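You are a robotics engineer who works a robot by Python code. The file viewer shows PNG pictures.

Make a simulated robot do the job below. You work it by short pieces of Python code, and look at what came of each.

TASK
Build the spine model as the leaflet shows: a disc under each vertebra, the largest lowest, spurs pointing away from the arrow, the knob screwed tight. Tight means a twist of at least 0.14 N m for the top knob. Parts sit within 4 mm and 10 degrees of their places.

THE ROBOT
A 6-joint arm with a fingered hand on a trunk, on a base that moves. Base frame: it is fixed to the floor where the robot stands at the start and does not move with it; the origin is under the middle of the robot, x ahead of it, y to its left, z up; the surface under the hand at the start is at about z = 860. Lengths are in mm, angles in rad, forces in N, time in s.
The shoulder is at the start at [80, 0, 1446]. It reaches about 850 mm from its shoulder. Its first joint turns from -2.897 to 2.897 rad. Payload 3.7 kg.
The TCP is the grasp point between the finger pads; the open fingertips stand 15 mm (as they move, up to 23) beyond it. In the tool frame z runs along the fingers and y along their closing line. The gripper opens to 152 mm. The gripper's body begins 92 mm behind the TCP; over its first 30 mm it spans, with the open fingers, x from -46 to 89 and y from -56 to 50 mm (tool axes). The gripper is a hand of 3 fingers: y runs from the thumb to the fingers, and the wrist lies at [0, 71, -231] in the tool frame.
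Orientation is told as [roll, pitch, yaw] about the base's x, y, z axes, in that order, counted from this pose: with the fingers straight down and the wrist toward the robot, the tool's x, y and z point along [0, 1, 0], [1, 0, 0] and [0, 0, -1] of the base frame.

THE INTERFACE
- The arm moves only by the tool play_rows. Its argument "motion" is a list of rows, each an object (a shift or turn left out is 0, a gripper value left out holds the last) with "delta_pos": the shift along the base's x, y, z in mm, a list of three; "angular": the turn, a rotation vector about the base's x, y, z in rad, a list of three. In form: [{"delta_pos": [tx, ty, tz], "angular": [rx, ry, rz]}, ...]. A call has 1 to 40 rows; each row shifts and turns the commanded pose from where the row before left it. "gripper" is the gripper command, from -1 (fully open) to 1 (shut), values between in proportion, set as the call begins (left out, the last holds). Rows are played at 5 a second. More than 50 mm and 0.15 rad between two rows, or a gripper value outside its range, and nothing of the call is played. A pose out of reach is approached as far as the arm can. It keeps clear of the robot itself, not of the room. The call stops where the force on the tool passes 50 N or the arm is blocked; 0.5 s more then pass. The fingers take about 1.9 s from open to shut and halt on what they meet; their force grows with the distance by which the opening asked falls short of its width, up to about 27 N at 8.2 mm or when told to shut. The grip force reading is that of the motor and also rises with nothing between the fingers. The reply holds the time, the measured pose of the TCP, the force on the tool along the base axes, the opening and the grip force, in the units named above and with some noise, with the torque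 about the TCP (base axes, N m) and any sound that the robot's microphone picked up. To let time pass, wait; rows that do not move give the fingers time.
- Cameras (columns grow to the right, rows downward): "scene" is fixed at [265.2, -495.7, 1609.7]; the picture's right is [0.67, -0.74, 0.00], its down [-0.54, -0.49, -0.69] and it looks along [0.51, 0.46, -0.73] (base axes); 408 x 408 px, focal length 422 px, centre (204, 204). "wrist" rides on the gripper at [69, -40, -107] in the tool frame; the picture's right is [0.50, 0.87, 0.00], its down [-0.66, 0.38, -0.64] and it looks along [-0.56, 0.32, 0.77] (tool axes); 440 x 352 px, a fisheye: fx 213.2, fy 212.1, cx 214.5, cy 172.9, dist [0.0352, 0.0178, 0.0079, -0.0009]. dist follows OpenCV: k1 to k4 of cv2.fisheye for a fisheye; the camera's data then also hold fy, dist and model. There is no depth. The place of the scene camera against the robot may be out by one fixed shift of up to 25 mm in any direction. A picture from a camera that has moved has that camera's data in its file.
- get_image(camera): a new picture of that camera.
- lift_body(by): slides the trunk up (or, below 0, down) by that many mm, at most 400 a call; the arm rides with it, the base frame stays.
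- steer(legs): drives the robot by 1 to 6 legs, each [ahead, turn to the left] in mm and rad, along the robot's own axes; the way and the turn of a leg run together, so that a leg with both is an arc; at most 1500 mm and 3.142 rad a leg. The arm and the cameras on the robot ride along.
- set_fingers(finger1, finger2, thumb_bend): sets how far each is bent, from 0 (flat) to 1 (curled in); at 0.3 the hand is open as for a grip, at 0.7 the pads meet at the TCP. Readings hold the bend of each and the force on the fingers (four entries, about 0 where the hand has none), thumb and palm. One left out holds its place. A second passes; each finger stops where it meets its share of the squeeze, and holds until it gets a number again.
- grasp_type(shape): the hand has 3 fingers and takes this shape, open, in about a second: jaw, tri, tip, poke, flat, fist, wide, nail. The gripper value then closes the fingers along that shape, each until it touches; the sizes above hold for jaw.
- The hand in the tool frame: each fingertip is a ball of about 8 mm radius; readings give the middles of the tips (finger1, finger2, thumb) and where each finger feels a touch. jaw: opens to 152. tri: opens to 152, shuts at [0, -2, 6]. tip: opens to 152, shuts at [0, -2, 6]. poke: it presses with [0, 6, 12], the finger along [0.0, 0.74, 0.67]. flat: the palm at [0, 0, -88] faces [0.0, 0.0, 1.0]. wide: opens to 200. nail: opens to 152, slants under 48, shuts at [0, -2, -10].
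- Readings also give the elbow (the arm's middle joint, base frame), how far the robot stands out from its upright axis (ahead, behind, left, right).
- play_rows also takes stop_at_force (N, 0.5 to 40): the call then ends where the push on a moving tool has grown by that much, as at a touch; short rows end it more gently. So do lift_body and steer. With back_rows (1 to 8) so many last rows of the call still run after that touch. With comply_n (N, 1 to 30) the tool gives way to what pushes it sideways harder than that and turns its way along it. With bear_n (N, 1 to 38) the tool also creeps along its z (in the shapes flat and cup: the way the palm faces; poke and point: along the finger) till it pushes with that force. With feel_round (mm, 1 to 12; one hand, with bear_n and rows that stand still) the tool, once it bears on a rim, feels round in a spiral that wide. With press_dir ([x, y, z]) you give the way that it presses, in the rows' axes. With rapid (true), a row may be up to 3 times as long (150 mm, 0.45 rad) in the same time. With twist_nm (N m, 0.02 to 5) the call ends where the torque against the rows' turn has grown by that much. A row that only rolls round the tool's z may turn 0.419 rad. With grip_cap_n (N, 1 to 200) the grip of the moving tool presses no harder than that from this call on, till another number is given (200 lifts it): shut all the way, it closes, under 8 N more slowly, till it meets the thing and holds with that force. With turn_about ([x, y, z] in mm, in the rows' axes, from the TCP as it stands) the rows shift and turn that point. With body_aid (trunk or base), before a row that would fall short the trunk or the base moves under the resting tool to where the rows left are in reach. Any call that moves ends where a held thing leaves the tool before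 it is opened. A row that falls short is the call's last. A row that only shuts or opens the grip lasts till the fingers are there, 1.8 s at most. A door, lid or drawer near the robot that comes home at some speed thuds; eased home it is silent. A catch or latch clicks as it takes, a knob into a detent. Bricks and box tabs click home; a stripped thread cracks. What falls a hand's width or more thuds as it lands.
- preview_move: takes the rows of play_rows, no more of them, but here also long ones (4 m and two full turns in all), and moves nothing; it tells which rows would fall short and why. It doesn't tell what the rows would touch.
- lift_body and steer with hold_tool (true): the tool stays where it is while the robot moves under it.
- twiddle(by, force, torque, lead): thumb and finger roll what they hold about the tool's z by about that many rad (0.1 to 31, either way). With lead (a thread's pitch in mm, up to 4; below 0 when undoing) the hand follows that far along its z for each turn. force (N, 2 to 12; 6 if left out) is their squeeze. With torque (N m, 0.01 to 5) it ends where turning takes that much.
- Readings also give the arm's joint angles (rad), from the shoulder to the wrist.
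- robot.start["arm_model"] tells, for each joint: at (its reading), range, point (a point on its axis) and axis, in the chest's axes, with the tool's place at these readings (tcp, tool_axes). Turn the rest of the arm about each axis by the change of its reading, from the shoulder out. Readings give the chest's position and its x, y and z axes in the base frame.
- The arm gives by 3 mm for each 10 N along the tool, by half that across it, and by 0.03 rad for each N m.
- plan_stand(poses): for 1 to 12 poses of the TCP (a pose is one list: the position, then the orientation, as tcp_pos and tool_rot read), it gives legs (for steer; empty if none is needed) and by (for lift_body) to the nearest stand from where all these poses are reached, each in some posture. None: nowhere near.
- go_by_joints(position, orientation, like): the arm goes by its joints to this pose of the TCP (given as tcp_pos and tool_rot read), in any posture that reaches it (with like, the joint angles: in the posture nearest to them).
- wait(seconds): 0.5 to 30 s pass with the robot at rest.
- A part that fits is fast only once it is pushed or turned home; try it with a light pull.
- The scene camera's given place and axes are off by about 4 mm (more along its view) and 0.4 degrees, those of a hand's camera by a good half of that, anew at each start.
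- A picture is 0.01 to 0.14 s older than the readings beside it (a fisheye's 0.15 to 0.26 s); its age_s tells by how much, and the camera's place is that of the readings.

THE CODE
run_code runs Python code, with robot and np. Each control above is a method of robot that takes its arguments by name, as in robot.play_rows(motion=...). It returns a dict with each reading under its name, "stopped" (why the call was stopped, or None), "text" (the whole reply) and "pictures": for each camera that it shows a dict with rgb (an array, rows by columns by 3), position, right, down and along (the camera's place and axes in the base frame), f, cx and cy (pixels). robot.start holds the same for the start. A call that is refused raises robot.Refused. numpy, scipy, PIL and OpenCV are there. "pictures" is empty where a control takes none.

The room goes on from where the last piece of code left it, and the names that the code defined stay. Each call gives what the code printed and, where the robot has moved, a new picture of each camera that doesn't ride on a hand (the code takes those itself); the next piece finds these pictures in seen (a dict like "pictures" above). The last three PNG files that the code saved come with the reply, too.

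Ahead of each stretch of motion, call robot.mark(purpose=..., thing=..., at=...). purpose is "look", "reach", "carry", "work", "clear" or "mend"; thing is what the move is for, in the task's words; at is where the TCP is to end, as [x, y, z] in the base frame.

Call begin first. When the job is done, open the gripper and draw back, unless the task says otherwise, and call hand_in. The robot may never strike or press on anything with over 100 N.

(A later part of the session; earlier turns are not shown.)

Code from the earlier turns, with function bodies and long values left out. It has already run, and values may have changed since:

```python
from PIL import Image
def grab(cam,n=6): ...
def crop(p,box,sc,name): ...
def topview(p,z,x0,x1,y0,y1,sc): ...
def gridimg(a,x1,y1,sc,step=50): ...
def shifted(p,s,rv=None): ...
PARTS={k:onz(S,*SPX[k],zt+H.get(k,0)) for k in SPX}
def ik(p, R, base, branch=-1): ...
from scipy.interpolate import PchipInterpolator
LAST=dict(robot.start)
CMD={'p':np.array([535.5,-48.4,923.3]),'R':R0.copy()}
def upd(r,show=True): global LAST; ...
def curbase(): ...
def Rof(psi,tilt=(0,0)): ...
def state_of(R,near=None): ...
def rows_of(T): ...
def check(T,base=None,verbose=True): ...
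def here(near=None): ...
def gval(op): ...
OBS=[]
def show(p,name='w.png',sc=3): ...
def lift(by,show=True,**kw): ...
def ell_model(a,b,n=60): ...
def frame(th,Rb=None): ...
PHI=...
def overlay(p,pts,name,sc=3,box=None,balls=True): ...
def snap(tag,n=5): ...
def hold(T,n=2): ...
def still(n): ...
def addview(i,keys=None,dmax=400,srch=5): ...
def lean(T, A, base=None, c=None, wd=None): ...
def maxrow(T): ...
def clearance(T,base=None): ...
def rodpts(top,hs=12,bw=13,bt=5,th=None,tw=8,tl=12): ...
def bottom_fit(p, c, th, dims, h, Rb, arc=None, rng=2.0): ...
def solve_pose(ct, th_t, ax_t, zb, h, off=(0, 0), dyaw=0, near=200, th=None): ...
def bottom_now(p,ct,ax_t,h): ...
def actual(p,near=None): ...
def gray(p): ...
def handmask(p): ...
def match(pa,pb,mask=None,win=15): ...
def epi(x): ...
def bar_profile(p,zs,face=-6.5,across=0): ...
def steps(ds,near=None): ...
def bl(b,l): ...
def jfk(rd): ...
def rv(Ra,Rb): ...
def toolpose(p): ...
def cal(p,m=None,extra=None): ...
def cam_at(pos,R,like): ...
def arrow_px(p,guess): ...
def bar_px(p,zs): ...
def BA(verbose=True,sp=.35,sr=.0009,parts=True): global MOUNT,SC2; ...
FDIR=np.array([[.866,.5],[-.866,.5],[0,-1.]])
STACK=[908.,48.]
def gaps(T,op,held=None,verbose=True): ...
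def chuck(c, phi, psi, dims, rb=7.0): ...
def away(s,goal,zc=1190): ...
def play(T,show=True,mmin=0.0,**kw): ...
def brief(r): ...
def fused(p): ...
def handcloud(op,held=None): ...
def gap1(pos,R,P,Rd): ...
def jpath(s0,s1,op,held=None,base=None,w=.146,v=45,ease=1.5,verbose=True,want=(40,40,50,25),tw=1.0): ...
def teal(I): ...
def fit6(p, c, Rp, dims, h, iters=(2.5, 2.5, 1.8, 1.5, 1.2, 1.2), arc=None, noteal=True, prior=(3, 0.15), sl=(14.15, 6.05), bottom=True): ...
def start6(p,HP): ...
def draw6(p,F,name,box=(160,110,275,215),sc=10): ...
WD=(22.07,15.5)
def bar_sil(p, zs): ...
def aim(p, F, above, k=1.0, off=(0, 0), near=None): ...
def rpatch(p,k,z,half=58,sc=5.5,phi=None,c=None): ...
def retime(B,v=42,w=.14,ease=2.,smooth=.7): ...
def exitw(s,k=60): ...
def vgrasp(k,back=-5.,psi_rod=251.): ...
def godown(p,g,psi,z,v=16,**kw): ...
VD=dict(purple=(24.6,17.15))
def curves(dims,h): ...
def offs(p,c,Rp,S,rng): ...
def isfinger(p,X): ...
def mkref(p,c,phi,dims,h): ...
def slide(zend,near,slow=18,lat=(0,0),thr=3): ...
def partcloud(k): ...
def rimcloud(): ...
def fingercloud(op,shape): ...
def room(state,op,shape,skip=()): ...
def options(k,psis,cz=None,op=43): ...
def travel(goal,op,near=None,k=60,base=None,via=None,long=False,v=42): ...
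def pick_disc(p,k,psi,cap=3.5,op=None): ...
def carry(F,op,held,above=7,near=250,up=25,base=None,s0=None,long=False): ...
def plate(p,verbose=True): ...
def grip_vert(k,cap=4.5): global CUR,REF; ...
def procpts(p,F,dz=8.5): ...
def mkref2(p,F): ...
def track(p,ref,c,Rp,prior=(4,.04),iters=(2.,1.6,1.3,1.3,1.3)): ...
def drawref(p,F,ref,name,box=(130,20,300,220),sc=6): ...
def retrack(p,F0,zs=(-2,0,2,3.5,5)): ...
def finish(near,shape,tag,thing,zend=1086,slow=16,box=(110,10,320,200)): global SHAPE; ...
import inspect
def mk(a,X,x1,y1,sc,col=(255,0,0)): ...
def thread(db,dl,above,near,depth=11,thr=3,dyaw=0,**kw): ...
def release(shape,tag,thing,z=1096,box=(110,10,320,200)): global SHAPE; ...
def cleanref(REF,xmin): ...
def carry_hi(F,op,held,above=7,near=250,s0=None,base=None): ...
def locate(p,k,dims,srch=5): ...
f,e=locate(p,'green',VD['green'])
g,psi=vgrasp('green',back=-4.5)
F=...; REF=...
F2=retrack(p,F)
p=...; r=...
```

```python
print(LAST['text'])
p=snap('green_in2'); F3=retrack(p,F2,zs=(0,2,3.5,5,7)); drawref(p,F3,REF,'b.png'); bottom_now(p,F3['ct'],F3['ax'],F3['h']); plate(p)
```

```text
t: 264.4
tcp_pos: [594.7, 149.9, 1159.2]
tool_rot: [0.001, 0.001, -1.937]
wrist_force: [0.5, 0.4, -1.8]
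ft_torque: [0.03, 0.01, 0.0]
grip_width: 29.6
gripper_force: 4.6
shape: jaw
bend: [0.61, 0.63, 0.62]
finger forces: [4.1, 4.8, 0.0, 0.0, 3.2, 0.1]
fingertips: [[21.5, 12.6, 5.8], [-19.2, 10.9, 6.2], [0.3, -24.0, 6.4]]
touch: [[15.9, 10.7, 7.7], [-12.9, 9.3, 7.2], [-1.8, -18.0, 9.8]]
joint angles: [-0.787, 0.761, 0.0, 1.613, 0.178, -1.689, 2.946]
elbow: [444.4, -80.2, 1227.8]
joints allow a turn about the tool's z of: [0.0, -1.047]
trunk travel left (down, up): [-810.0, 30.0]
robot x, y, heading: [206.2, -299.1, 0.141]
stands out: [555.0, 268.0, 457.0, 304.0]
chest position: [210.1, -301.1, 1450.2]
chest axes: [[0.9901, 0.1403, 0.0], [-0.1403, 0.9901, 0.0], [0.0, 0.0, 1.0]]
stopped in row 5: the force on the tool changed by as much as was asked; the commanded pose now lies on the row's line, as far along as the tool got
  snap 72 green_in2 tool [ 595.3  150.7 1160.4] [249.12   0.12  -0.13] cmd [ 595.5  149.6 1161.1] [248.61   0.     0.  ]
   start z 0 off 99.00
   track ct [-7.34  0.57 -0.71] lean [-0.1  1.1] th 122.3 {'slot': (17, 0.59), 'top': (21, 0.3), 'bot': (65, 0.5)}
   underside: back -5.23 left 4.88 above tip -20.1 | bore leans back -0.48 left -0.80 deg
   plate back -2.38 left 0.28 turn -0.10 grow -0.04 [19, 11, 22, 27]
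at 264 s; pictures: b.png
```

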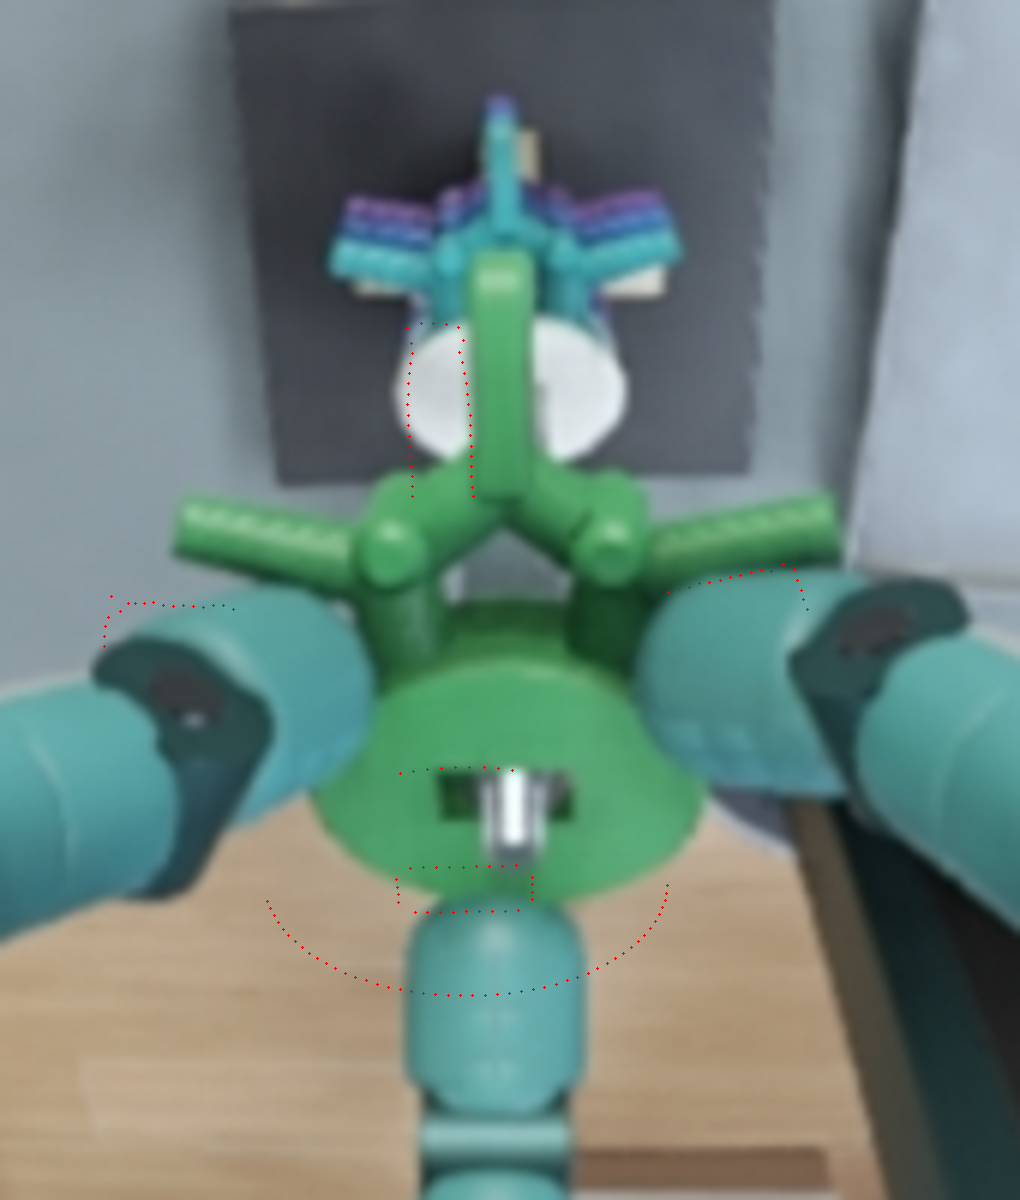

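```python
r=slide(1086,249,slow=0)
robot.mark(purpose='clear',thing='green vertebra',at=[655,80,1096])
r=play(still(3),gripper=gval(100)); print(r.get('heard'),r['fingertips'])
p=snap('green_rel'); crop(p,(110,10,320,200),5,'b.png'); STACK[0]=1025; plate(p)
```

```text
t 266.5 tcp [595.3, 151.0, 1085.1] F [0.2, 1.0, 2.2] w 29.9 gf 4.9 ff [4.5, 5.3, 4.5] chest z 1450.2 STOP: None
   | touch: [[16.4, 10.3, 7.4], [-14.2, 8.9, 6.9], [-1.0, -16.8, 8.0]]
t 268.6 tcp [594.9, 149.7, 1085.3] F [-0.15, 0.07, 0.38] w 97.8 gf 0.1 ff [0.1, 0.1, 0.1] chest z 1450.2 STOP: None
None [[50.2, 28.7, 6.0], [-50.0, 28.6, 5.2], [1.0, -58.0, 5.9]]
  snap 73 green_rel tool [ 595.1  150.5 1086.1] [249.09   0.09  -0.11] cmd [ 595.5  149.6 1086. ] [248.61   0.     0.  ]
   plate back -0.32 left 0.08 turn -0.25 grow -0.10 [27, 12, 23, 28]
at 269 s; pictures: scene, b.png
```

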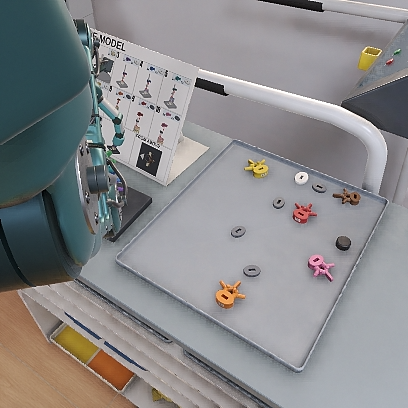

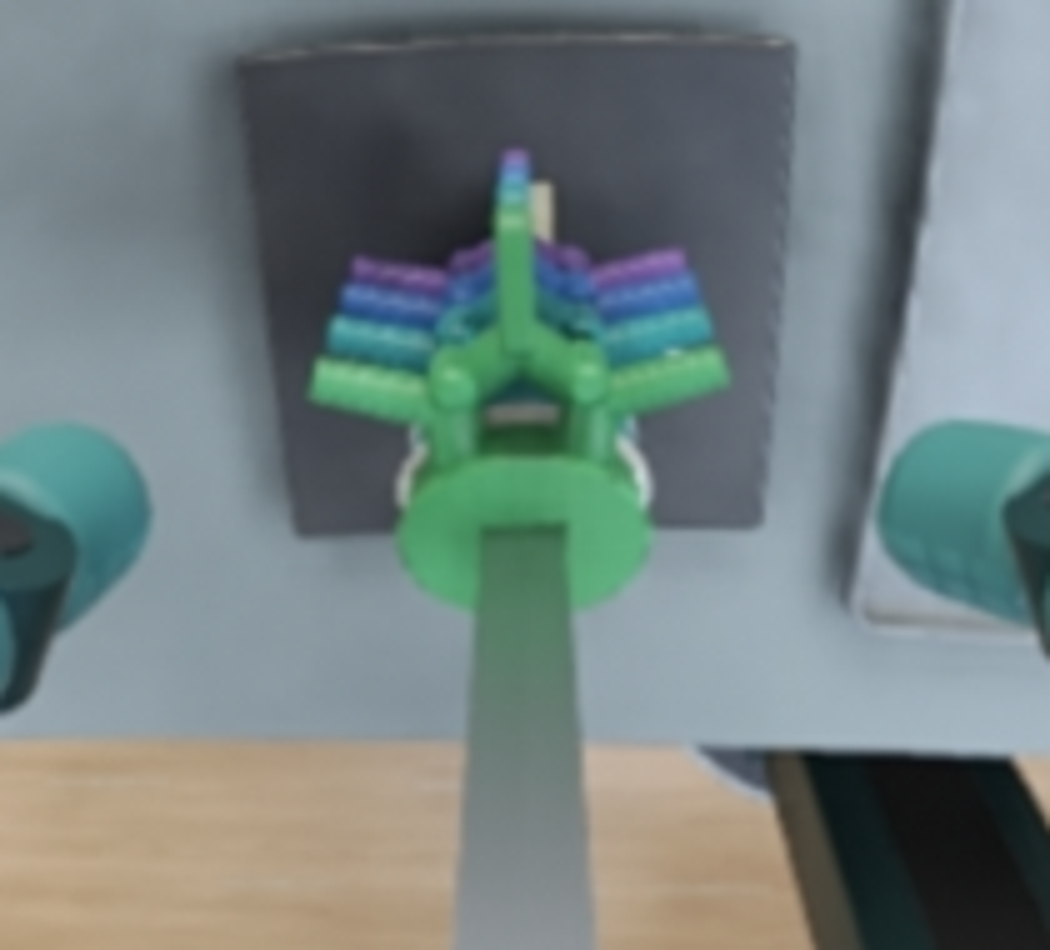

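```python
Sc=shifted(grab('scene',6),SC2[:3],SC2[3:]); p0=cal(OBS[62])
rows=[]
for z in (900,980,1060,1140):
    rows.append(np.vstack([gridimg(topview(pp,z,900,1400,-500,250,.42),1400,250,.42,100) for pp in (Sc,p0,cal(OBS[2]),cal(OBS[3]))]))
Image.fromarray(np.hstack(rows)).save('a.png')
crop(Sc,(180,20,408,260),4.5,'b.png')
```

```text
at 269 s; pictures: a.png, b.png
```

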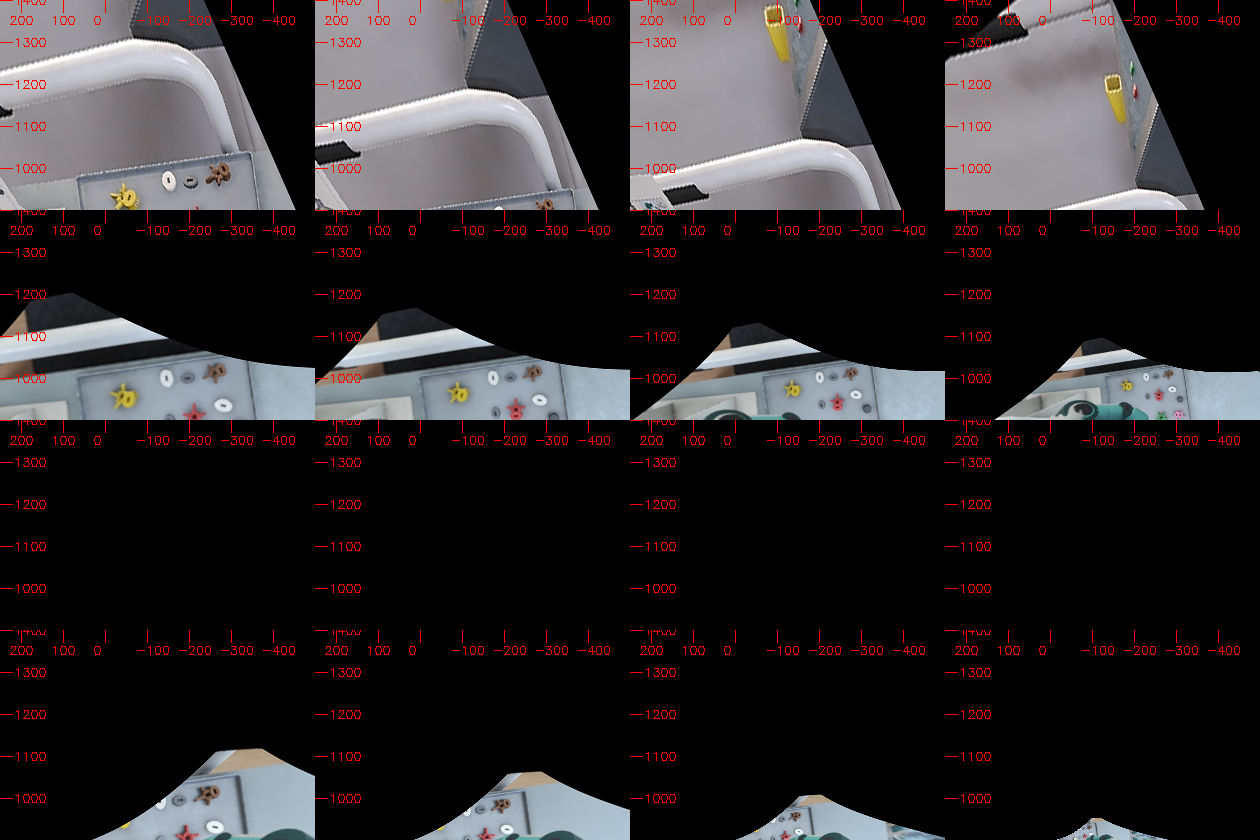

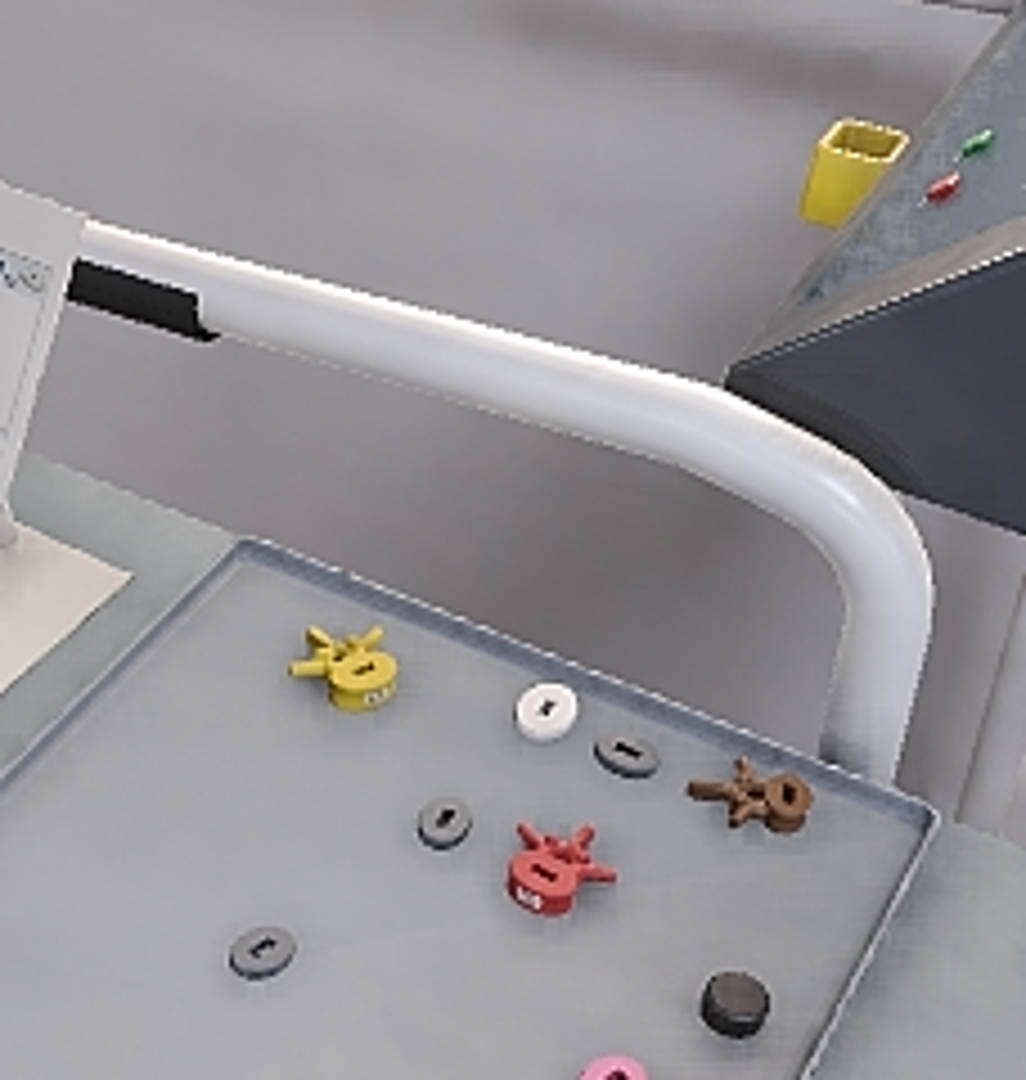

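```python
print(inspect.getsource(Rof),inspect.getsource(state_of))
def leanv(deg,az): a=np.radians(az); return np.array([deg*np.sin(a),-deg*np.cos(a)])
def needlean(xy,z,psi,cz,mr=7,az=None):
    for L in np.arange(0,35,.5):
        o=ik(np.r_[xy,z],Rof(psi,leanv(L,psi+180 if az is None else az)),(*curbase()[:3],cz))
        if o[2]>mr: return L,round(o[1],2),round(o[3][2])
b=curbase()
for cz in (1150,1200,1250,1280,1320,1360):
    print(cz,'yellow',needlean(PARTS['yellow'][:2],896,222,cz),'w4',needlean(PARTS['w4'][:2]-[4,0],887,212,cz))
    for psi,lab in ((222,'drag'),(311,'pickA')):
        ok=[x for x in range(600,960,10) if (lambda o:o[1]>.08 and o[2]>8 and o[3][2]>985)(ik([x,-50,896 if lab=='drag' else 881],Rof(psi),(*b[:3],cz))) and (lab=='drag' or ik([x,-50,918],Rof(psi),(*b[:3],cz))[1]>.04)]
        print('    ',lab,ok[:1],ok[-1:])
for cz in (1400,1450):
    ok=[x for x in range(600,960,10) if (lambda o:o[1]>.08 and o[2]>8)(ik([x,-50,881],Rof(311),(*b[:3],cz)))]; print(cz,ok[:1],ok[-1:])
```

```text
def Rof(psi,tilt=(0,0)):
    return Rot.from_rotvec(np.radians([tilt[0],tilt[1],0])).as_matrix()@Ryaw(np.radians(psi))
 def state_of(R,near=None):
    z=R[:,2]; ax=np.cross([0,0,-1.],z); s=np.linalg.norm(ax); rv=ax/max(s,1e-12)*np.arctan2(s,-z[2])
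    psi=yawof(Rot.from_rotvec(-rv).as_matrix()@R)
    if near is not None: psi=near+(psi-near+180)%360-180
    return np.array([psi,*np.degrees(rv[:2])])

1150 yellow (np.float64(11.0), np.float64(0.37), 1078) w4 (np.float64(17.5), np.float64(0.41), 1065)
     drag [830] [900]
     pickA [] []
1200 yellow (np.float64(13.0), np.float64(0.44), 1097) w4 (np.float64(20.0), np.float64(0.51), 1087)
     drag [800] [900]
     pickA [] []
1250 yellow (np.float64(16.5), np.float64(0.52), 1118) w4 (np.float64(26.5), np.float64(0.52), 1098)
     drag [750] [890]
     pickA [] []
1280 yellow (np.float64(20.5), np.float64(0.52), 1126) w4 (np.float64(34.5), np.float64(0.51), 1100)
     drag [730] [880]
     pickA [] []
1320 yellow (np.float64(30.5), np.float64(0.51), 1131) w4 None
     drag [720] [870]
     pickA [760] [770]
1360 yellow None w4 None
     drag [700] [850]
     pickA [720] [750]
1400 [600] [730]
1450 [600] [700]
at 269 s; pictures: none, as the robot has not moved
```

```python
def tippose(c,psi,L,op=4):
    # TCP at which the middle of the three closed tips stands over c (xy) with the lowest tip on height c[2]
    r=op/2+8.4; tl=leanv(L,psi+180); R=Rof(psi,tl); tips=np.array([[*(d*r),6.] for d in FDIR])@R.T
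    return np.r_[c[:2]-tips.mean(0)[:2],c[2]+8-tips[:,2].min(),psi,tl]
def dragpath(c0,c1,psi0,psi1,L0,L1,Ld,step=12,via=None,op=4):
    W=np.array([c0[:2]]+([via] if via is not None else [])+[c1[:2]],float); s=np.r_[0,np.cumsum(np.linalg.norm(np.diff(W,axis=0),axis=1))]; f=PchipInterpolator(s,W); D=s[-1]
    N=int(np.ceil(D/step+2)); k=np.arange(N)+.5; sp_=np.minimum(1,np.minimum(k,N-k)/2); u=np.r_[0,np.cumsum(sp_)]; u=u/u[-1]*D
    return np.array([tippose(np.r_[f(x),c0[2]],psi0+(psi1-psi0)*x/D,L1+(L0-L1)*max(0,1-x/Ld),op) for x in u])
for cz in (1250,1270):
  for L1 in (0,6):
    L0={1250:17,1270:19.5}[cz]
    T=dragpath(PARTS['yellow'],[725,-72],222,222,L0,L1,130); b=(*curbase()[:3],cz); print(cz,L1); check(T,b)
    print(np.array([(lambda o:[o[1],o[2],o[3][2]])(ik(t[:3],Rof(t[3],t[4:6]),b)) for t in T[::3]]).round(2).T)
for cz in (1400,1420,1450): print(cz,[np.round(ik([723,-77,z],Rof(311),(*b[:3],cz))[1:3],2) for z in (881,918)])
```

```text
1250 0
code8:12: RuntimeWarning: divide by zero encountered in scalar divide
  ce=(d*d-L1*L1-L2*L2)/(2*L1*L2); e=np.arccos(np.clip(ce,-1,1))
rows 21 joint margin 0.201 reach margin -332.8 max step 0.04 q end [-0.28  1.18  0.    0.24  0.29 -0.76  2.68] elbow end [ 289. -290. 1250.] min elbow z 1250
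[[   0.2     0.2     0.2     0.2     0.2     0.2     0.2     0.2 ]
 [-332.81 -318.36 -297.83 -278.64 -260.74 -227.87 -195.04 -173.37]
 [1250.1  1250.1  1250.1  1250.1  1250.1  1250.1  1250.1  1250.1 ]]
1250 6
rows 21 joint margin 0.201 reach margin -326.8 max step 0.03 q end [-0.26  1.15  0.    0.24  0.4  -0.65  2.58] elbow end [ 294. -287. 1248.] min elbow z 1248
[[   0.2     0.2     0.2     0.2     0.2     0.2     0.2     0.2 ]
 [-326.81 -309.46 -283.97 -259.13 -234.96 -202.07 -169.37 -147.79]
 [1248.56 1248.56 1248.55 1248.54 1248.53 1248.42 1248.3  1248.2 ]]
1270 0
rows 21 joint margin 0.201 reach margin -332.5 max step 0.05 q end [-0.28  1.14  0.    0.24  0.31 -0.72  2.67] elbow end [ 289. -290. 1270.] min elbow z 1270
[[   0.2     0.2     0.2     0.2     0.2     0.2     0.2     0.2 ]
 [-332.47 -318.52 -299.16 -281.62 -265.78 -233.29 -200.84 -179.45]
 [1270.1  1270.1  1270.1  1270.1  1270.1  1270.1  1270.1  1270.1 ]]
1270 6
rows 21 joint margin 0.201 reach margin -326.5 max step 0.04 q end [-0.26  1.1   0.    0.24  0.43 -0.61  2.55] elbow end [ 294. -287. 1268.] min elbow z 1268
[[   0.2     0.2     0.2     0.2     0.2     0.2     0.2     0.2 ]
 [-326.47 -309.89 -285.81 -262.69 -240.53 -208.06 -175.79 -154.54]
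 [1268.3  1268.3  1268.31 1268.32 1268.31 1268.19 1268.05 1267.95]]
1400 [array([   0.2 , -312.41]), array([   0.2, -295. ])]
1420 [array([   0.2 , -322.57]), array([   0.2 , -304.18])]
1450 [array([   0.2 , -338.73]), array([   0.2 , -318.96])]
at 269 s; pictures: none, as the robot has not moved
```

```python
L1=343.1653391588375
print(ik(LAST['tcp_pos'],CMD['R'],curbase())[0].round(3),LAST['joint angles'])
for cz in (1250,1270):
  for le in (0,6):
    ls={1250:17,1270:19.5}[cz]
    T=dragpath(PARTS['yellow'],[725,-72],222,222,ls,le,130); b=(*curbase()[:3],cz); print(cz,le); check(T,b)
    print(np.array([(lambda o:[o[1],o[2],o[3][2]])(ik(t[:3],Rof(t[3],t[4:6]),b)) for t in T[::3]]).round(2).T)
for cz in (1400,1420,1450): print(cz,[np.round(ik([723,-77,z],Rof(311),(*b[:3],cz))[1:3],2) for z in (881,918)])
```

```text
[-0.787  0.637  0.     1.535  0.173 -1.493  2.919] [-0.787, 0.641, 0.0, 1.532, 0.178, -1.494, 2.911]
1250 0
rows 21 joint margin 0.090 reach margin 10.4 max step 0.09 q end [-0.28  0.53  0.    1.79  0.2  -1.64  2.91] elbow end [ 475. -207.  974.] min elbow z 974
[[   0.54    0.42    0.31    0.24    0.19    0.15    0.11    0.09]
 [  10.36   24.81   45.34   64.52   82.43  115.29  148.12  169.8 ]
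 [1109.53 1084.   1060.29 1043.61 1030.54 1005.8   985.52  973.94]]
1250 6
rows 21 joint margin 0.097 reach margin 10.4 max step 0.10 q end [-0.26  0.46  0.    1.88  0.24 -1.57  2.9 ] elbow end [ 459. -218.  961.] min elbow z 961
[[   0.54    0.42    0.32    0.25    0.19    0.16    0.12    0.1 ]
 [  10.36   27.71   53.2    78.04  102.2   135.09  167.8   189.37]
 [1109.53 1078.13 1048.67 1027.54 1010.86  989.1   971.03  960.66]]
1270 0
rows 21 joint margin 0.102 reach margin 10.7 max step 0.09 q end [-0.28  0.5   0.    1.76  0.2  -1.58  2.9 ] elbow end [ 467. -211.  988.] min elbow z 988
[[   0.58    0.46    0.34    0.26    0.2     0.16    0.12    0.1 ]
 [  10.69   24.65   44.     61.55   77.38  109.87  142.32  163.71]
 [1114.65 1091.33 1070.15 1055.69 1044.6  1019.53  999.11  987.53]]
1270 6
rows 21 joint margin 0.113 reach margin 10.7 max step 0.10 q end [-0.26  0.43  0.    1.85  0.24 -1.5   2.89] elbow end [ 450. -222.  975.] min elbow z 975
[[   0.58    0.47    0.35    0.27    0.21    0.17    0.14    0.11]
 [  10.69   27.27   51.35   74.48   96.64  129.11  161.38  182.62]
 [1114.65 1085.85 1058.97 1039.91 1024.99 1003.06  984.98  974.69]]
1400 [array([ 0.23, 24.76]), array([ 0.11, 42.17])]
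1420 [array([ 0.32, 14.59]), array([ 0.17, 32.99])]
1450 [array([ 0.2 , -1.56]), array([ 0.28, 18.21])]
at 269 s; pictures: none, as the robot has not moved
```

```python
dz=1270-LAST['chest position'][2]
hov=tippose(PARTS['yellow']+[0,0,28],226,20); goal=hov-[0,0,dz,0,0,0]
s=here(249); E=exitw(s)
mid=np.r_[800,0,goal[2]+5,238,goal[4:]*.5]
T=retime(np.vstack([E[:3],[*E[3,:2],E[2,2],*E[3,3:]],mid,goal]),w=.14,v=44,smooth=.7); check(T); gaps(T[:5],100); gaps(T,30); print(T.round(0))
print(robot.preview_move(motion=rows_of(np.vstack([T,T[-1]-[0,0,29,0,0,0]])))['text'])
```

```text
rows 12 joint margin 0.083 reach margin 14.8 max step 0.20 q end [-0.1   1.01  0.    0.68  0.66 -0.84  2.36] elbow end [ 588. -215. 1300.] min elbow z 1194
   gaps: rod 12 stack 46 leaflet 151
   gaps: rod 2 stack 46 leaflet 104
[[ 596.  150. 1086.  249.    0.    0.]
 [ 602.  142. 1089.  249.    0.   -0.]
 [ 621.  119. 1096.  249.    0.   -0.]
 [ 648.   88. 1100.  248.    0.   -0.]
 [ 681.   63. 1102.  247.    1.   -1.]
 [ 716.   43. 1104.  244.    3.   -3.]
 [ 753.   25. 1107.  241.    5.   -5.]
 [ 790.    7. 1109.  239.    7.   -6.]
 [ 828.   -8. 1109.  236.    9.   -8.]
 [ 867.  -21. 1108.  232.   11.  -10.]
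 [ 906.  -34. 1106.  229.   12.  -12.]
 [ 936.  -43. 1105.  227.   14.  -13.]
 [ 945.  -46. 1105.  226.   14.  -14.]]
every row is in reach
fingertips at the last pose, as now bent (base frame): [[963.0, -98.0, 1060.0], [891.0, -29.0, 1059.0], [984.0, -4.0, 1090.0]]
at 269 s; pictures: scene
```

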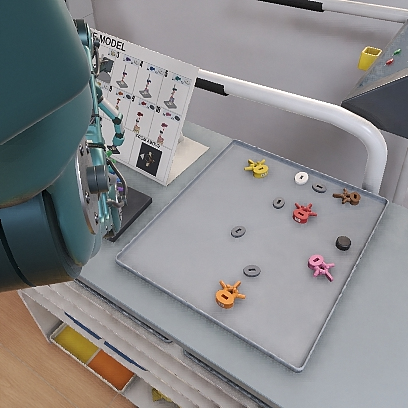

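```python
robot.mark(purpose='reach',thing='yellow vertebra',at=[*hov[:2].round(1),896])
r=play(T[:4]); r=play(T[3:],gripper=gval(4),grip_cap_n=12)
r=lift(dz); upd(robot.wait(seconds=.5)); print(LAST['fingertips'])
p=snap('yellow_drag_hover'); f,e=locate(p,'yellow',VD['yellow']); show(p,'w.png',2.5)
```

```text
t 269.8 tcp [648.1, 88.7, 1100.3] F [0.5, -0.4, -1.0] w 97.8 gf 0.0 ff [0.0, 0.1, 0.0] chest z 1450.2 STOP: None
t 272.0 tcp [945.8, -44.7, 1103.6] F [-0.2, -0.1, 0.0] w 46.1 gf 0.1 ff [0.0, 0.0, 0.0] chest z 1450.2 STOP: None
t 274.9 tcp [945.1, -43.7, 924.7] F [0.2, 0.5, -0.6] w 4.5 gf 0.1 ff [0.0, 0.1, 0.1] chest z 1269.4 STOP: None
t 275.4 tcp [944.7, -43.6, 922.6] F [-0.21, -0.24, 0.37] w 4.2 gf 0.0 ff [0.0, 0.0, 0.0] chest z 1269.3 STOP: None
[[9.4, 4.9, 6.3], [-9.0, 4.7, 5.7], [-0.6, -9.9, 5.8]]
  snap 74 yellow_drag_hover tool [945.2 -43.7 922.9] [226.35  14.52 -14.19] cmd [945.3 -46.1 924.9] [226.    14.39 -13.89]
   yellow slot [-0.  -1.5  0. ] th 61.3 [14.  6.] q 0.38 | ell [ 2.4 -1.1  0. ] th 58.1 [21.23 15.32] q 0.53
at 275 s; pictures: scene, w.png
```

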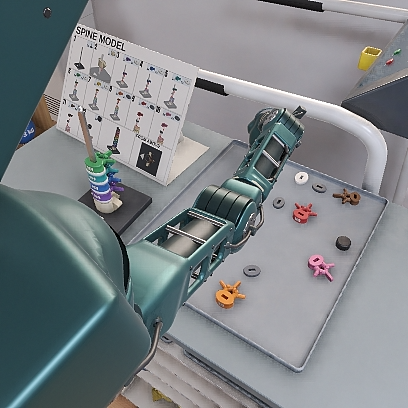

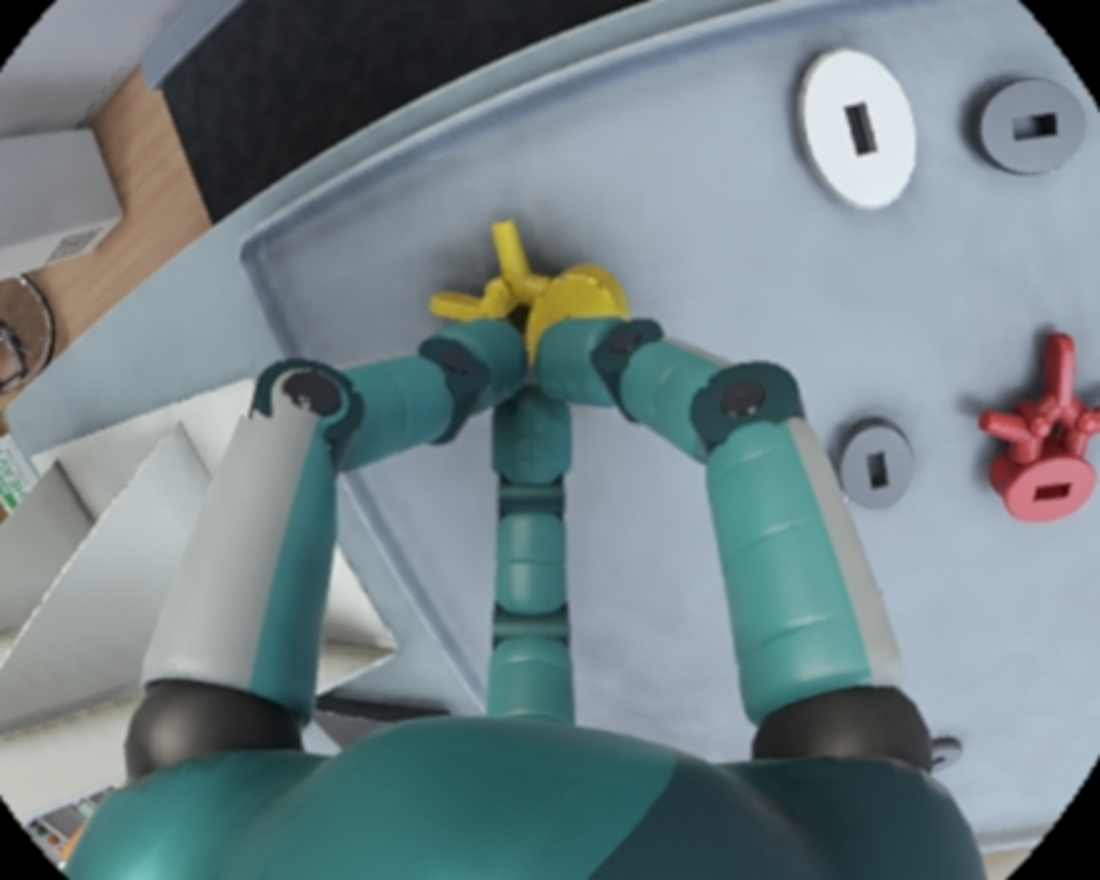

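```python
E_,_=ell_model(*VD['yellow'],n=40); M=frame(PHI['yellow'])
overlay(p,[*(PARTS['yellow']+E_@M.T),*[PARTS['yellow']+[0,0,-7]+M@[s_,0] for s_ in range(30,56,4)]],'a.png',8,(160,75,280,175),False)
addview(len(OBS)-1)
act=actual(p,226); off=here(226)-act; print(off.round(2))
tgt=tippose(PARTS['yellow']+[0,0,1.2],226,20)+off*[1,1,1,0,0,0]
s=here(226); T=np.array([s,s+(tgt-s)*.25,s+(tgt-s)*.6,s+(tgt-s)*.85,tgt]); print(T.round(1))
```

```text
74 red [0.5 1.  0. ] 3.8 [13.9  5.8] 0.93 222
    74 w4 [0.1 0.6 0. ] 100.3 [13.8  6.1] 0.96 168
    74 g3 [0.4 1.1 0. ] 104.4 [13.9  6.1] 0.95 199
    74 g4 [0.1 0.3 0. ] 7.6 [14.3  6.2] 0.93 189
[ 0.16 -2.4   2.   -0.35 -0.13  0.29]
[[945.3 -46.1 924.9 226.   14.4 -13.9]
 [945.4 -46.7 918.7 226.   14.4 -13.9]
 [945.4 -47.5 910.1 226.   14.4 -13.9]
 [945.5 -48.1 903.9 226.   14.4 -13.9]
 [945.5 -48.5 900.1 226.   14.4 -13.9]]
at 275 s; pictures: a.png
```

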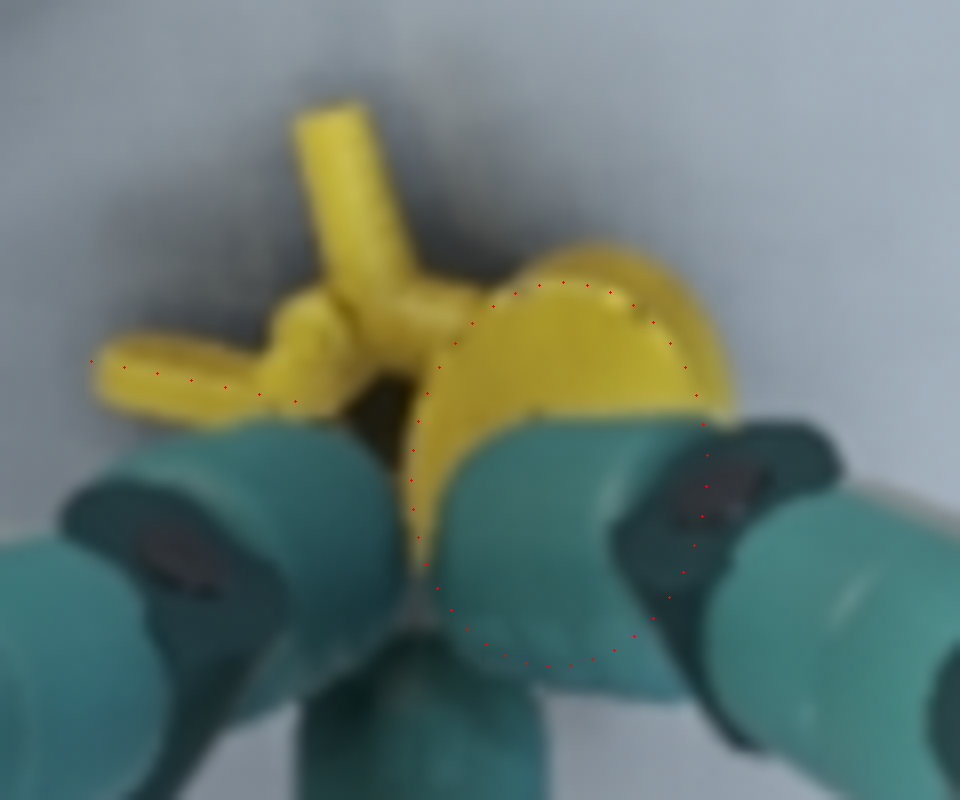

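```python
T[:,2]+=np.array([0,.2,.6,.9,1.])
r=play(T,stop_at_force=3)
r=play(still(5),bear_n=4,press_dir=[0,0,-1]); print(r['fingertips'],r.get('touch'))
q=snap('yellow_touch'); crop(q,(130,60,300,220),6,'a.png')
```

```text
t 276.9 tcp [946.7, -47.2, 900.5] F [0.7, 0.9, 0.5] w 4.2 gf 0.1 ff [1.1, 0.1, 0.0] chest z 1269.3 STOP: None
   | touch: [[4.0, 8.2, 14.8], -, -]
t 278.1 tcp [946.9, -46.9, 900.4] F [-0.05, -0.39, 3.22] w 3.1 gf 0.0 ff [3.8, 1.1, 0.0] chest z 1269.8 STOP: None
   | touch: [[4.0, 8.2, 14.8], [-6.3, 8.9, 13.6], -]
[[7.6, 4.2, 5.3], [-8.9, 5.5, 5.9], [-0.6, -9.9, 5.8]] [[4.0, 8.2, 14.8], [-6.3, 8.9, 13.6], None]
  snap 75 yellow_touch tool [945.8 -47.5 900.5] [226.32  14.61 -14.4 ] cmd [945.5 -48.5 901.1] [226.    14.39 -13.89]
at 278 s; pictures: scene, a.png
```

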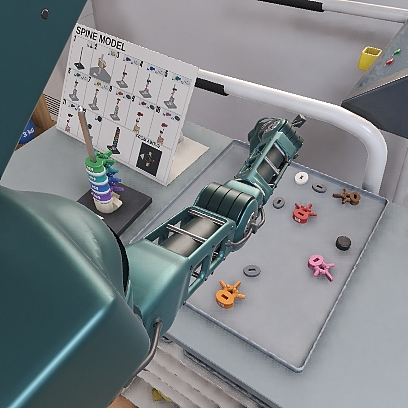

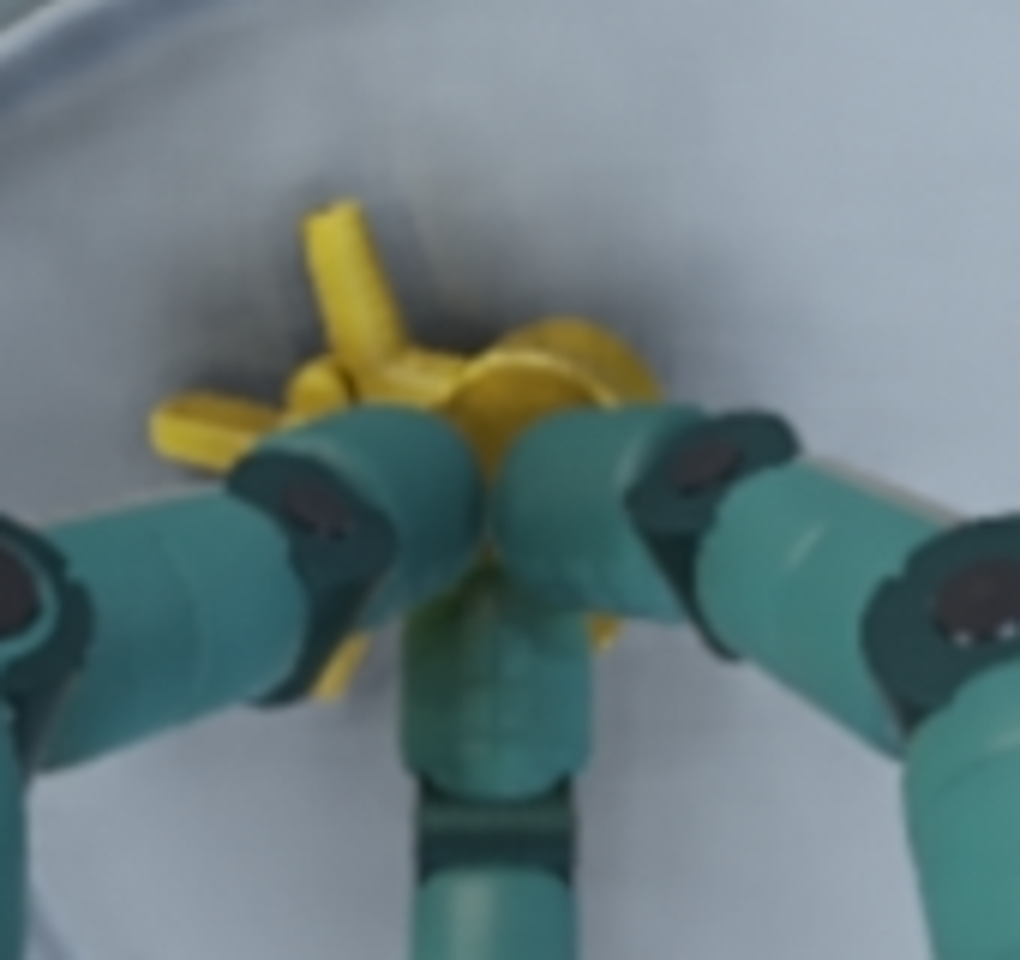

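```python
D=dragpath(PARTS['yellow'],[700,-72],226,226,20,0,130,step=13); D+=here(226)-D[0]; check(D)
robot.mark(purpose='carry',thing='yellow vertebra',at=D[-1,:3].round(1).tolist())
r=play(D[:9],bear_n=4,press_dir=[0,0,-1]); print(r['fingertips'],r.get('touch'))
q=snap('yellow_drag1'); crop(q,(130,60,300,220),6,'a.png')
```

```text
rows 22 joint margin 0.134 reach margin 6.8 max step 0.10 q end [-0.29  0.46  0.    1.85  0.24 -1.65  2.87] elbow end [ 454. -215.  979.] min elbow z 979
t 280.2 tcp [861.1, -55.5, 900.4] F [1.5, 0.4, 4.0] w 2.7 gf 0.0 ff [3.1, 1.1, 0.0] chest z 1269.8 STOP: None
   | touch: [[6.1, 9.2, 16.0], [-5.0, 8.6, 16.5], -]
[[8.9, 5.4, 7.0], [-8.1, 5.0, 6.8], [-0.6, -9.9, 5.8]] [[6.1, 9.2, 16.0], [-5.0, 8.6, 16.5], None]
  snap 76 yellow_drag1 tool [860.5 -55.7 900.9] [226.47   4.91  -5.35] cmd [860.1 -57.1 901.6] [226.     4.77  -4.61]
at 280 s; pictures: scene, a.png
```

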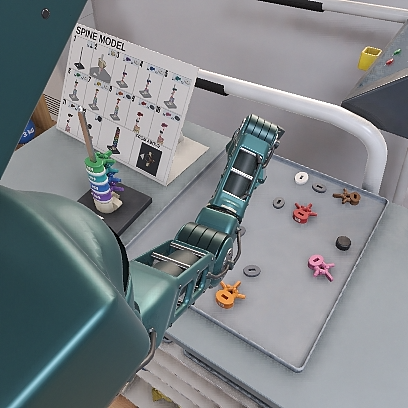

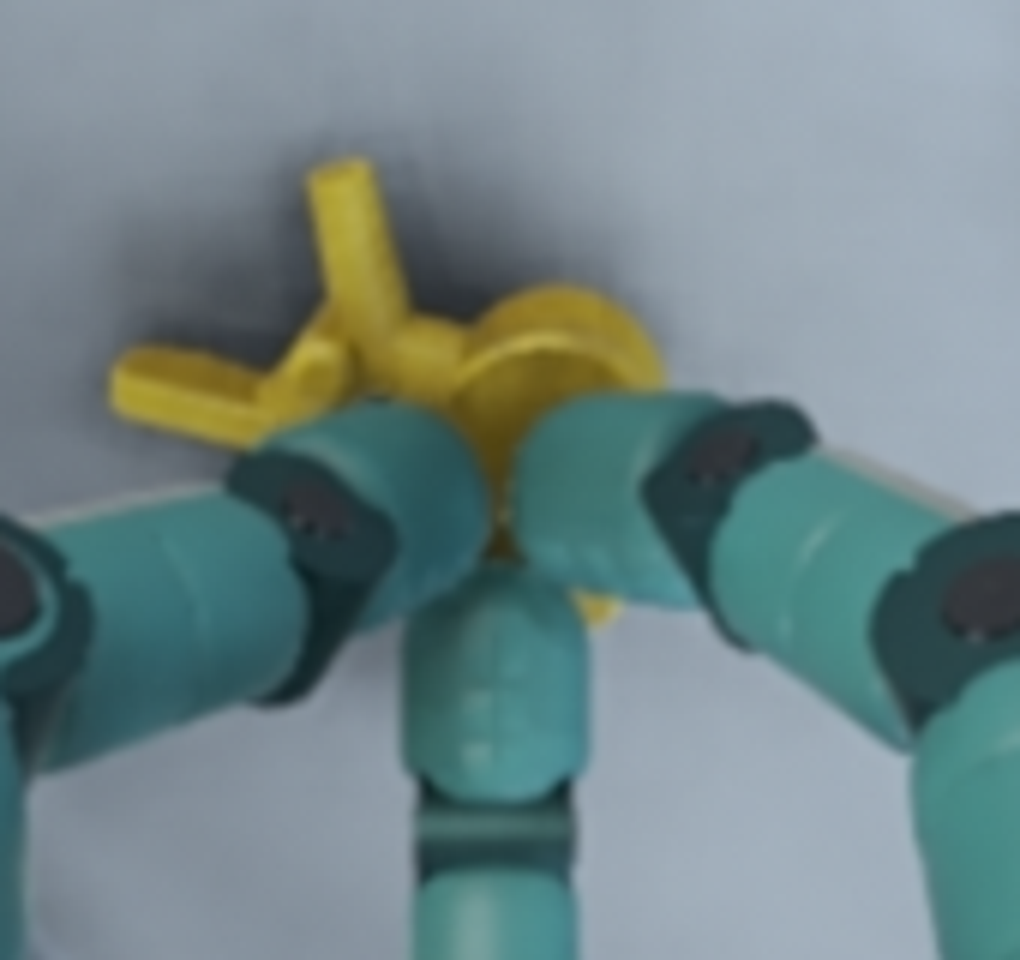

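```python
D2=D[8:]+(here(226)-D[8]); r=play(D2,bear_n=4,press_dir=[0,0,-1])
q=snap('yellow_drag2'); crop(q,(130,60,300,220),6,'a.png'); t,R=toolpose(q)
PARTS['yellow']=np.array([t[0],t[1],883.5]); PARTS['w4']=PARTS['w4']+[.1,.3,0]
for cz in (1160,1180,1200): print(cz,needlean(PARTS['w4'][:2]-[3,0],889,214,cz))
print(np.array([(lambda o:[o[1],o[2],o[3][2]])(ik([900,-55,z],Rof(ps_),(*curbase()[:3],1180))) for z in (863,900) for ps_ in (214,218)]).round(2))
```

```text
t 283.6 tcp [701.2, -73.0, 899.0] F [0.7, -0.3, 4.6] w 4.8 gf 0.0 ff [3.0, 0.6, 1.3] chest z 1269.8 STOP: None
   | touch: [[6.1, 4.6, 14.9], [-6.2, 8.0, 14.8], [-0.7, -11.9, 16.4]]
  snap 77 yellow_drag2 tool [700.5 -73.2 899.1] [226.35   0.29  -0.36] cmd [700.2 -74.4 899.9] [226.   0.   0.]
1160 (np.float64(19.5), np.float64(0.49), 1068)
1180 (np.float64(20.5), np.float64(0.52), 1076)
1200 (np.float64(22.0), np.float64(0.52), 1083)
[[   0.13   13.66 1068.16]
 [   0.22   12.26 1071.45]
 [   0.11   17.92 1079.64]
 [   0.19   16.51 1082.51]]
at 284 s; pictures: scene, a.png
```

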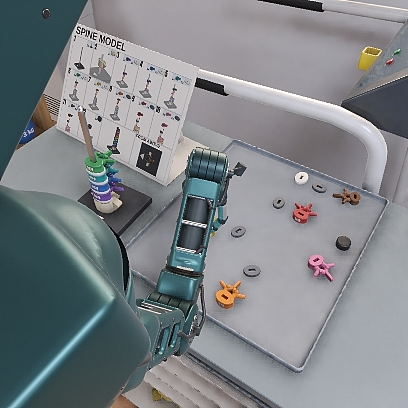

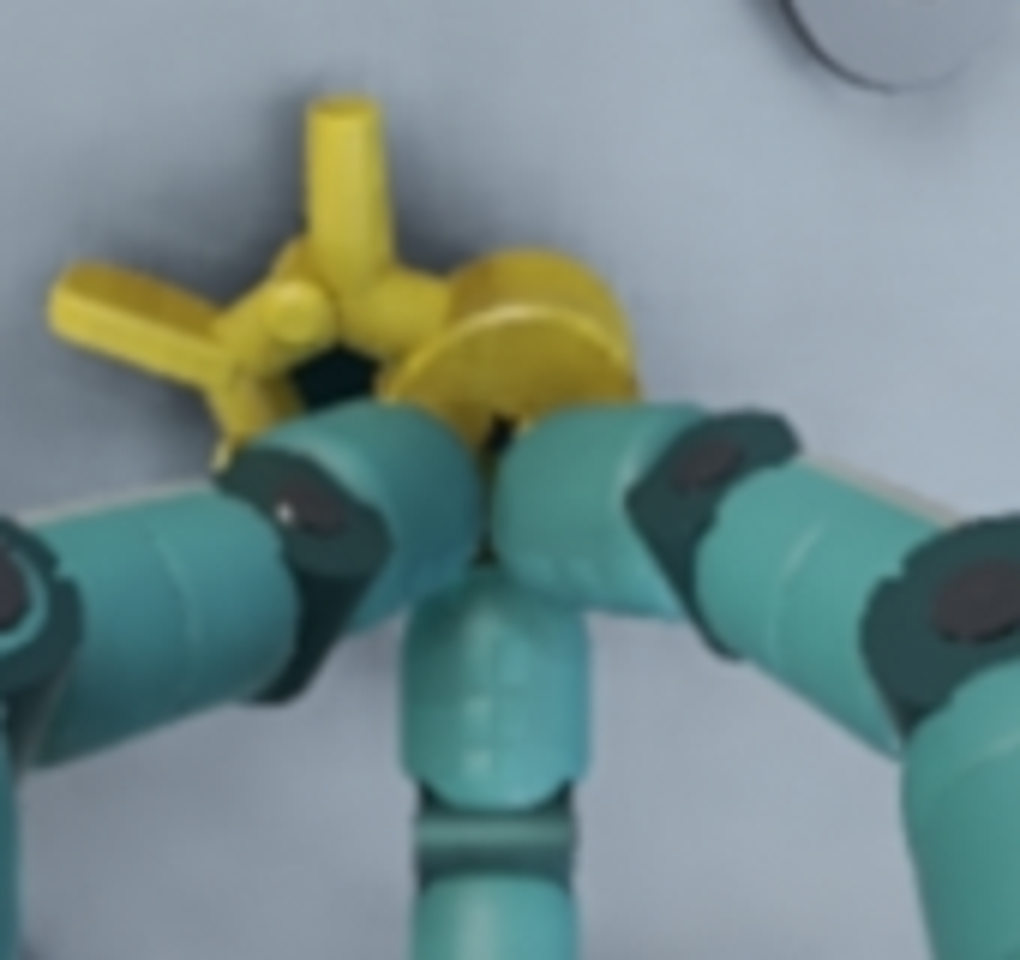

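```python
dz=1180-LAST['chest position'][2]; PHI['yellow']=61
c4=PARTS['w4']-[2,0,0]; hov=tippose(c4+[0,0,26],210,20.5); goal=hov-[0,0,dz,0,0,0]; s=here(226)
T=retime(np.vstack([s,s+[0,0,20,0,0,0],s+[45,-8,55,-2,0,0],[870,-110,990,218,*goal[4:]*.45],goal]),w=.14,v=42,smooth=.5); check(T); gaps(T,10); print(T.round(0))
pv=robot.preview_move(motion=rows_of(np.vstack([T,T[-1]-[0,0,27,0,0,0]]))); print(pv['text'])
assert 'every row' in pv['text']
robot.mark(purpose='reach',thing='white disc',at=[*hov[:2].round(1),889])
r=play(T); r=lift(dz); upd(robot.wait(seconds=.5))
p=snap('w4_drag_hover'); show(p,'w.png',2.5)
E_,_=ell_model(*WD,n=40); overlay(p,[*(PARTS['w4']+E_@frame(PHI['w4']).T)],'a.png',8,(160,75,280,175),False); addview(len(OBS)-1)
```

```text
rows 10 joint margin 0.124 reach margin 16.6 max step 0.20 q end [ 0.    1.14  0.    0.71  0.44 -0.87  2.65] elbow end [ 609. -246. 1158.] min elbow z 979
   gaps: rod 188 stack 138 leaflet 147
[[ 700.  -74.  900.  226.    0.    0.]
 [ 703.  -75.  910.  226.    0.   -0.]
 [ 721.  -78.  935.  225.    0.   -0.]
 [ 756.  -85.  956.  223.    1.   -1.]
 [ 795.  -93.  969.  222.    2.   -3.]
 [ 834. -102.  980.  220.    3.   -6.]
 [ 874. -111.  989.  218.    5.   -8.]
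 [ 914. -120.  995.  215.    7.  -11.]
 [ 955. -128. 1000.  213.    8.  -15.]
 [ 985. -135. 1003.  211.   10.  -17.]
 [ 996. -137. 1004.  210.   10.  -18.]]
every row is in reach
fingertips at the last pose, as now bent (base frame): [[997.0, -144.0, 966.0], [989.0, -129.0, 966.0], [1006.0, -129.0, 972.0]]
t 286.2 tcp [995.8, -135.6, 1000.7] F [0.0, 0.0, 0.1] w 5.9 gf 0.0 ff [0.0, 0.1, 0.0] chest z 1269.1 STOP: None
t 287.9 tcp [994.7, -135.4, 912.7] F [-0.2, 0.1, -0.1] w 5.9 gf 0.0 ff [0.0, 0.0, 0.1] chest z 1179.6 STOP: None
t 288.4 tcp [995.7, -135.2, 911.6] F [-0.16, -0.04, 0.02] w 5.9 gf 0.1 ff [0.0, 0.0, 0.0] chest z 1179.7 STOP: None
  snap 78 w4_drag_hover tool [ 994.7 -135.1  911.2] [210.43  10.35 -18.15] cmd [ 995.6 -136.9  914.3] [210.    10.25 -17.75]
    78 brown [-1.1 -0.9  0. ] 114.7 [14.1  6. ] 0.98 165
    78 g3 [-0.6  0.9  0. ] 104.4 [14.1  5.9] 0.78 210
    78 g4 [-0.6 -0.1  0. ] 7.8 [14.3  6.2] 0.97 153
at 288 s; pictures: scene, w.png, a.png
```

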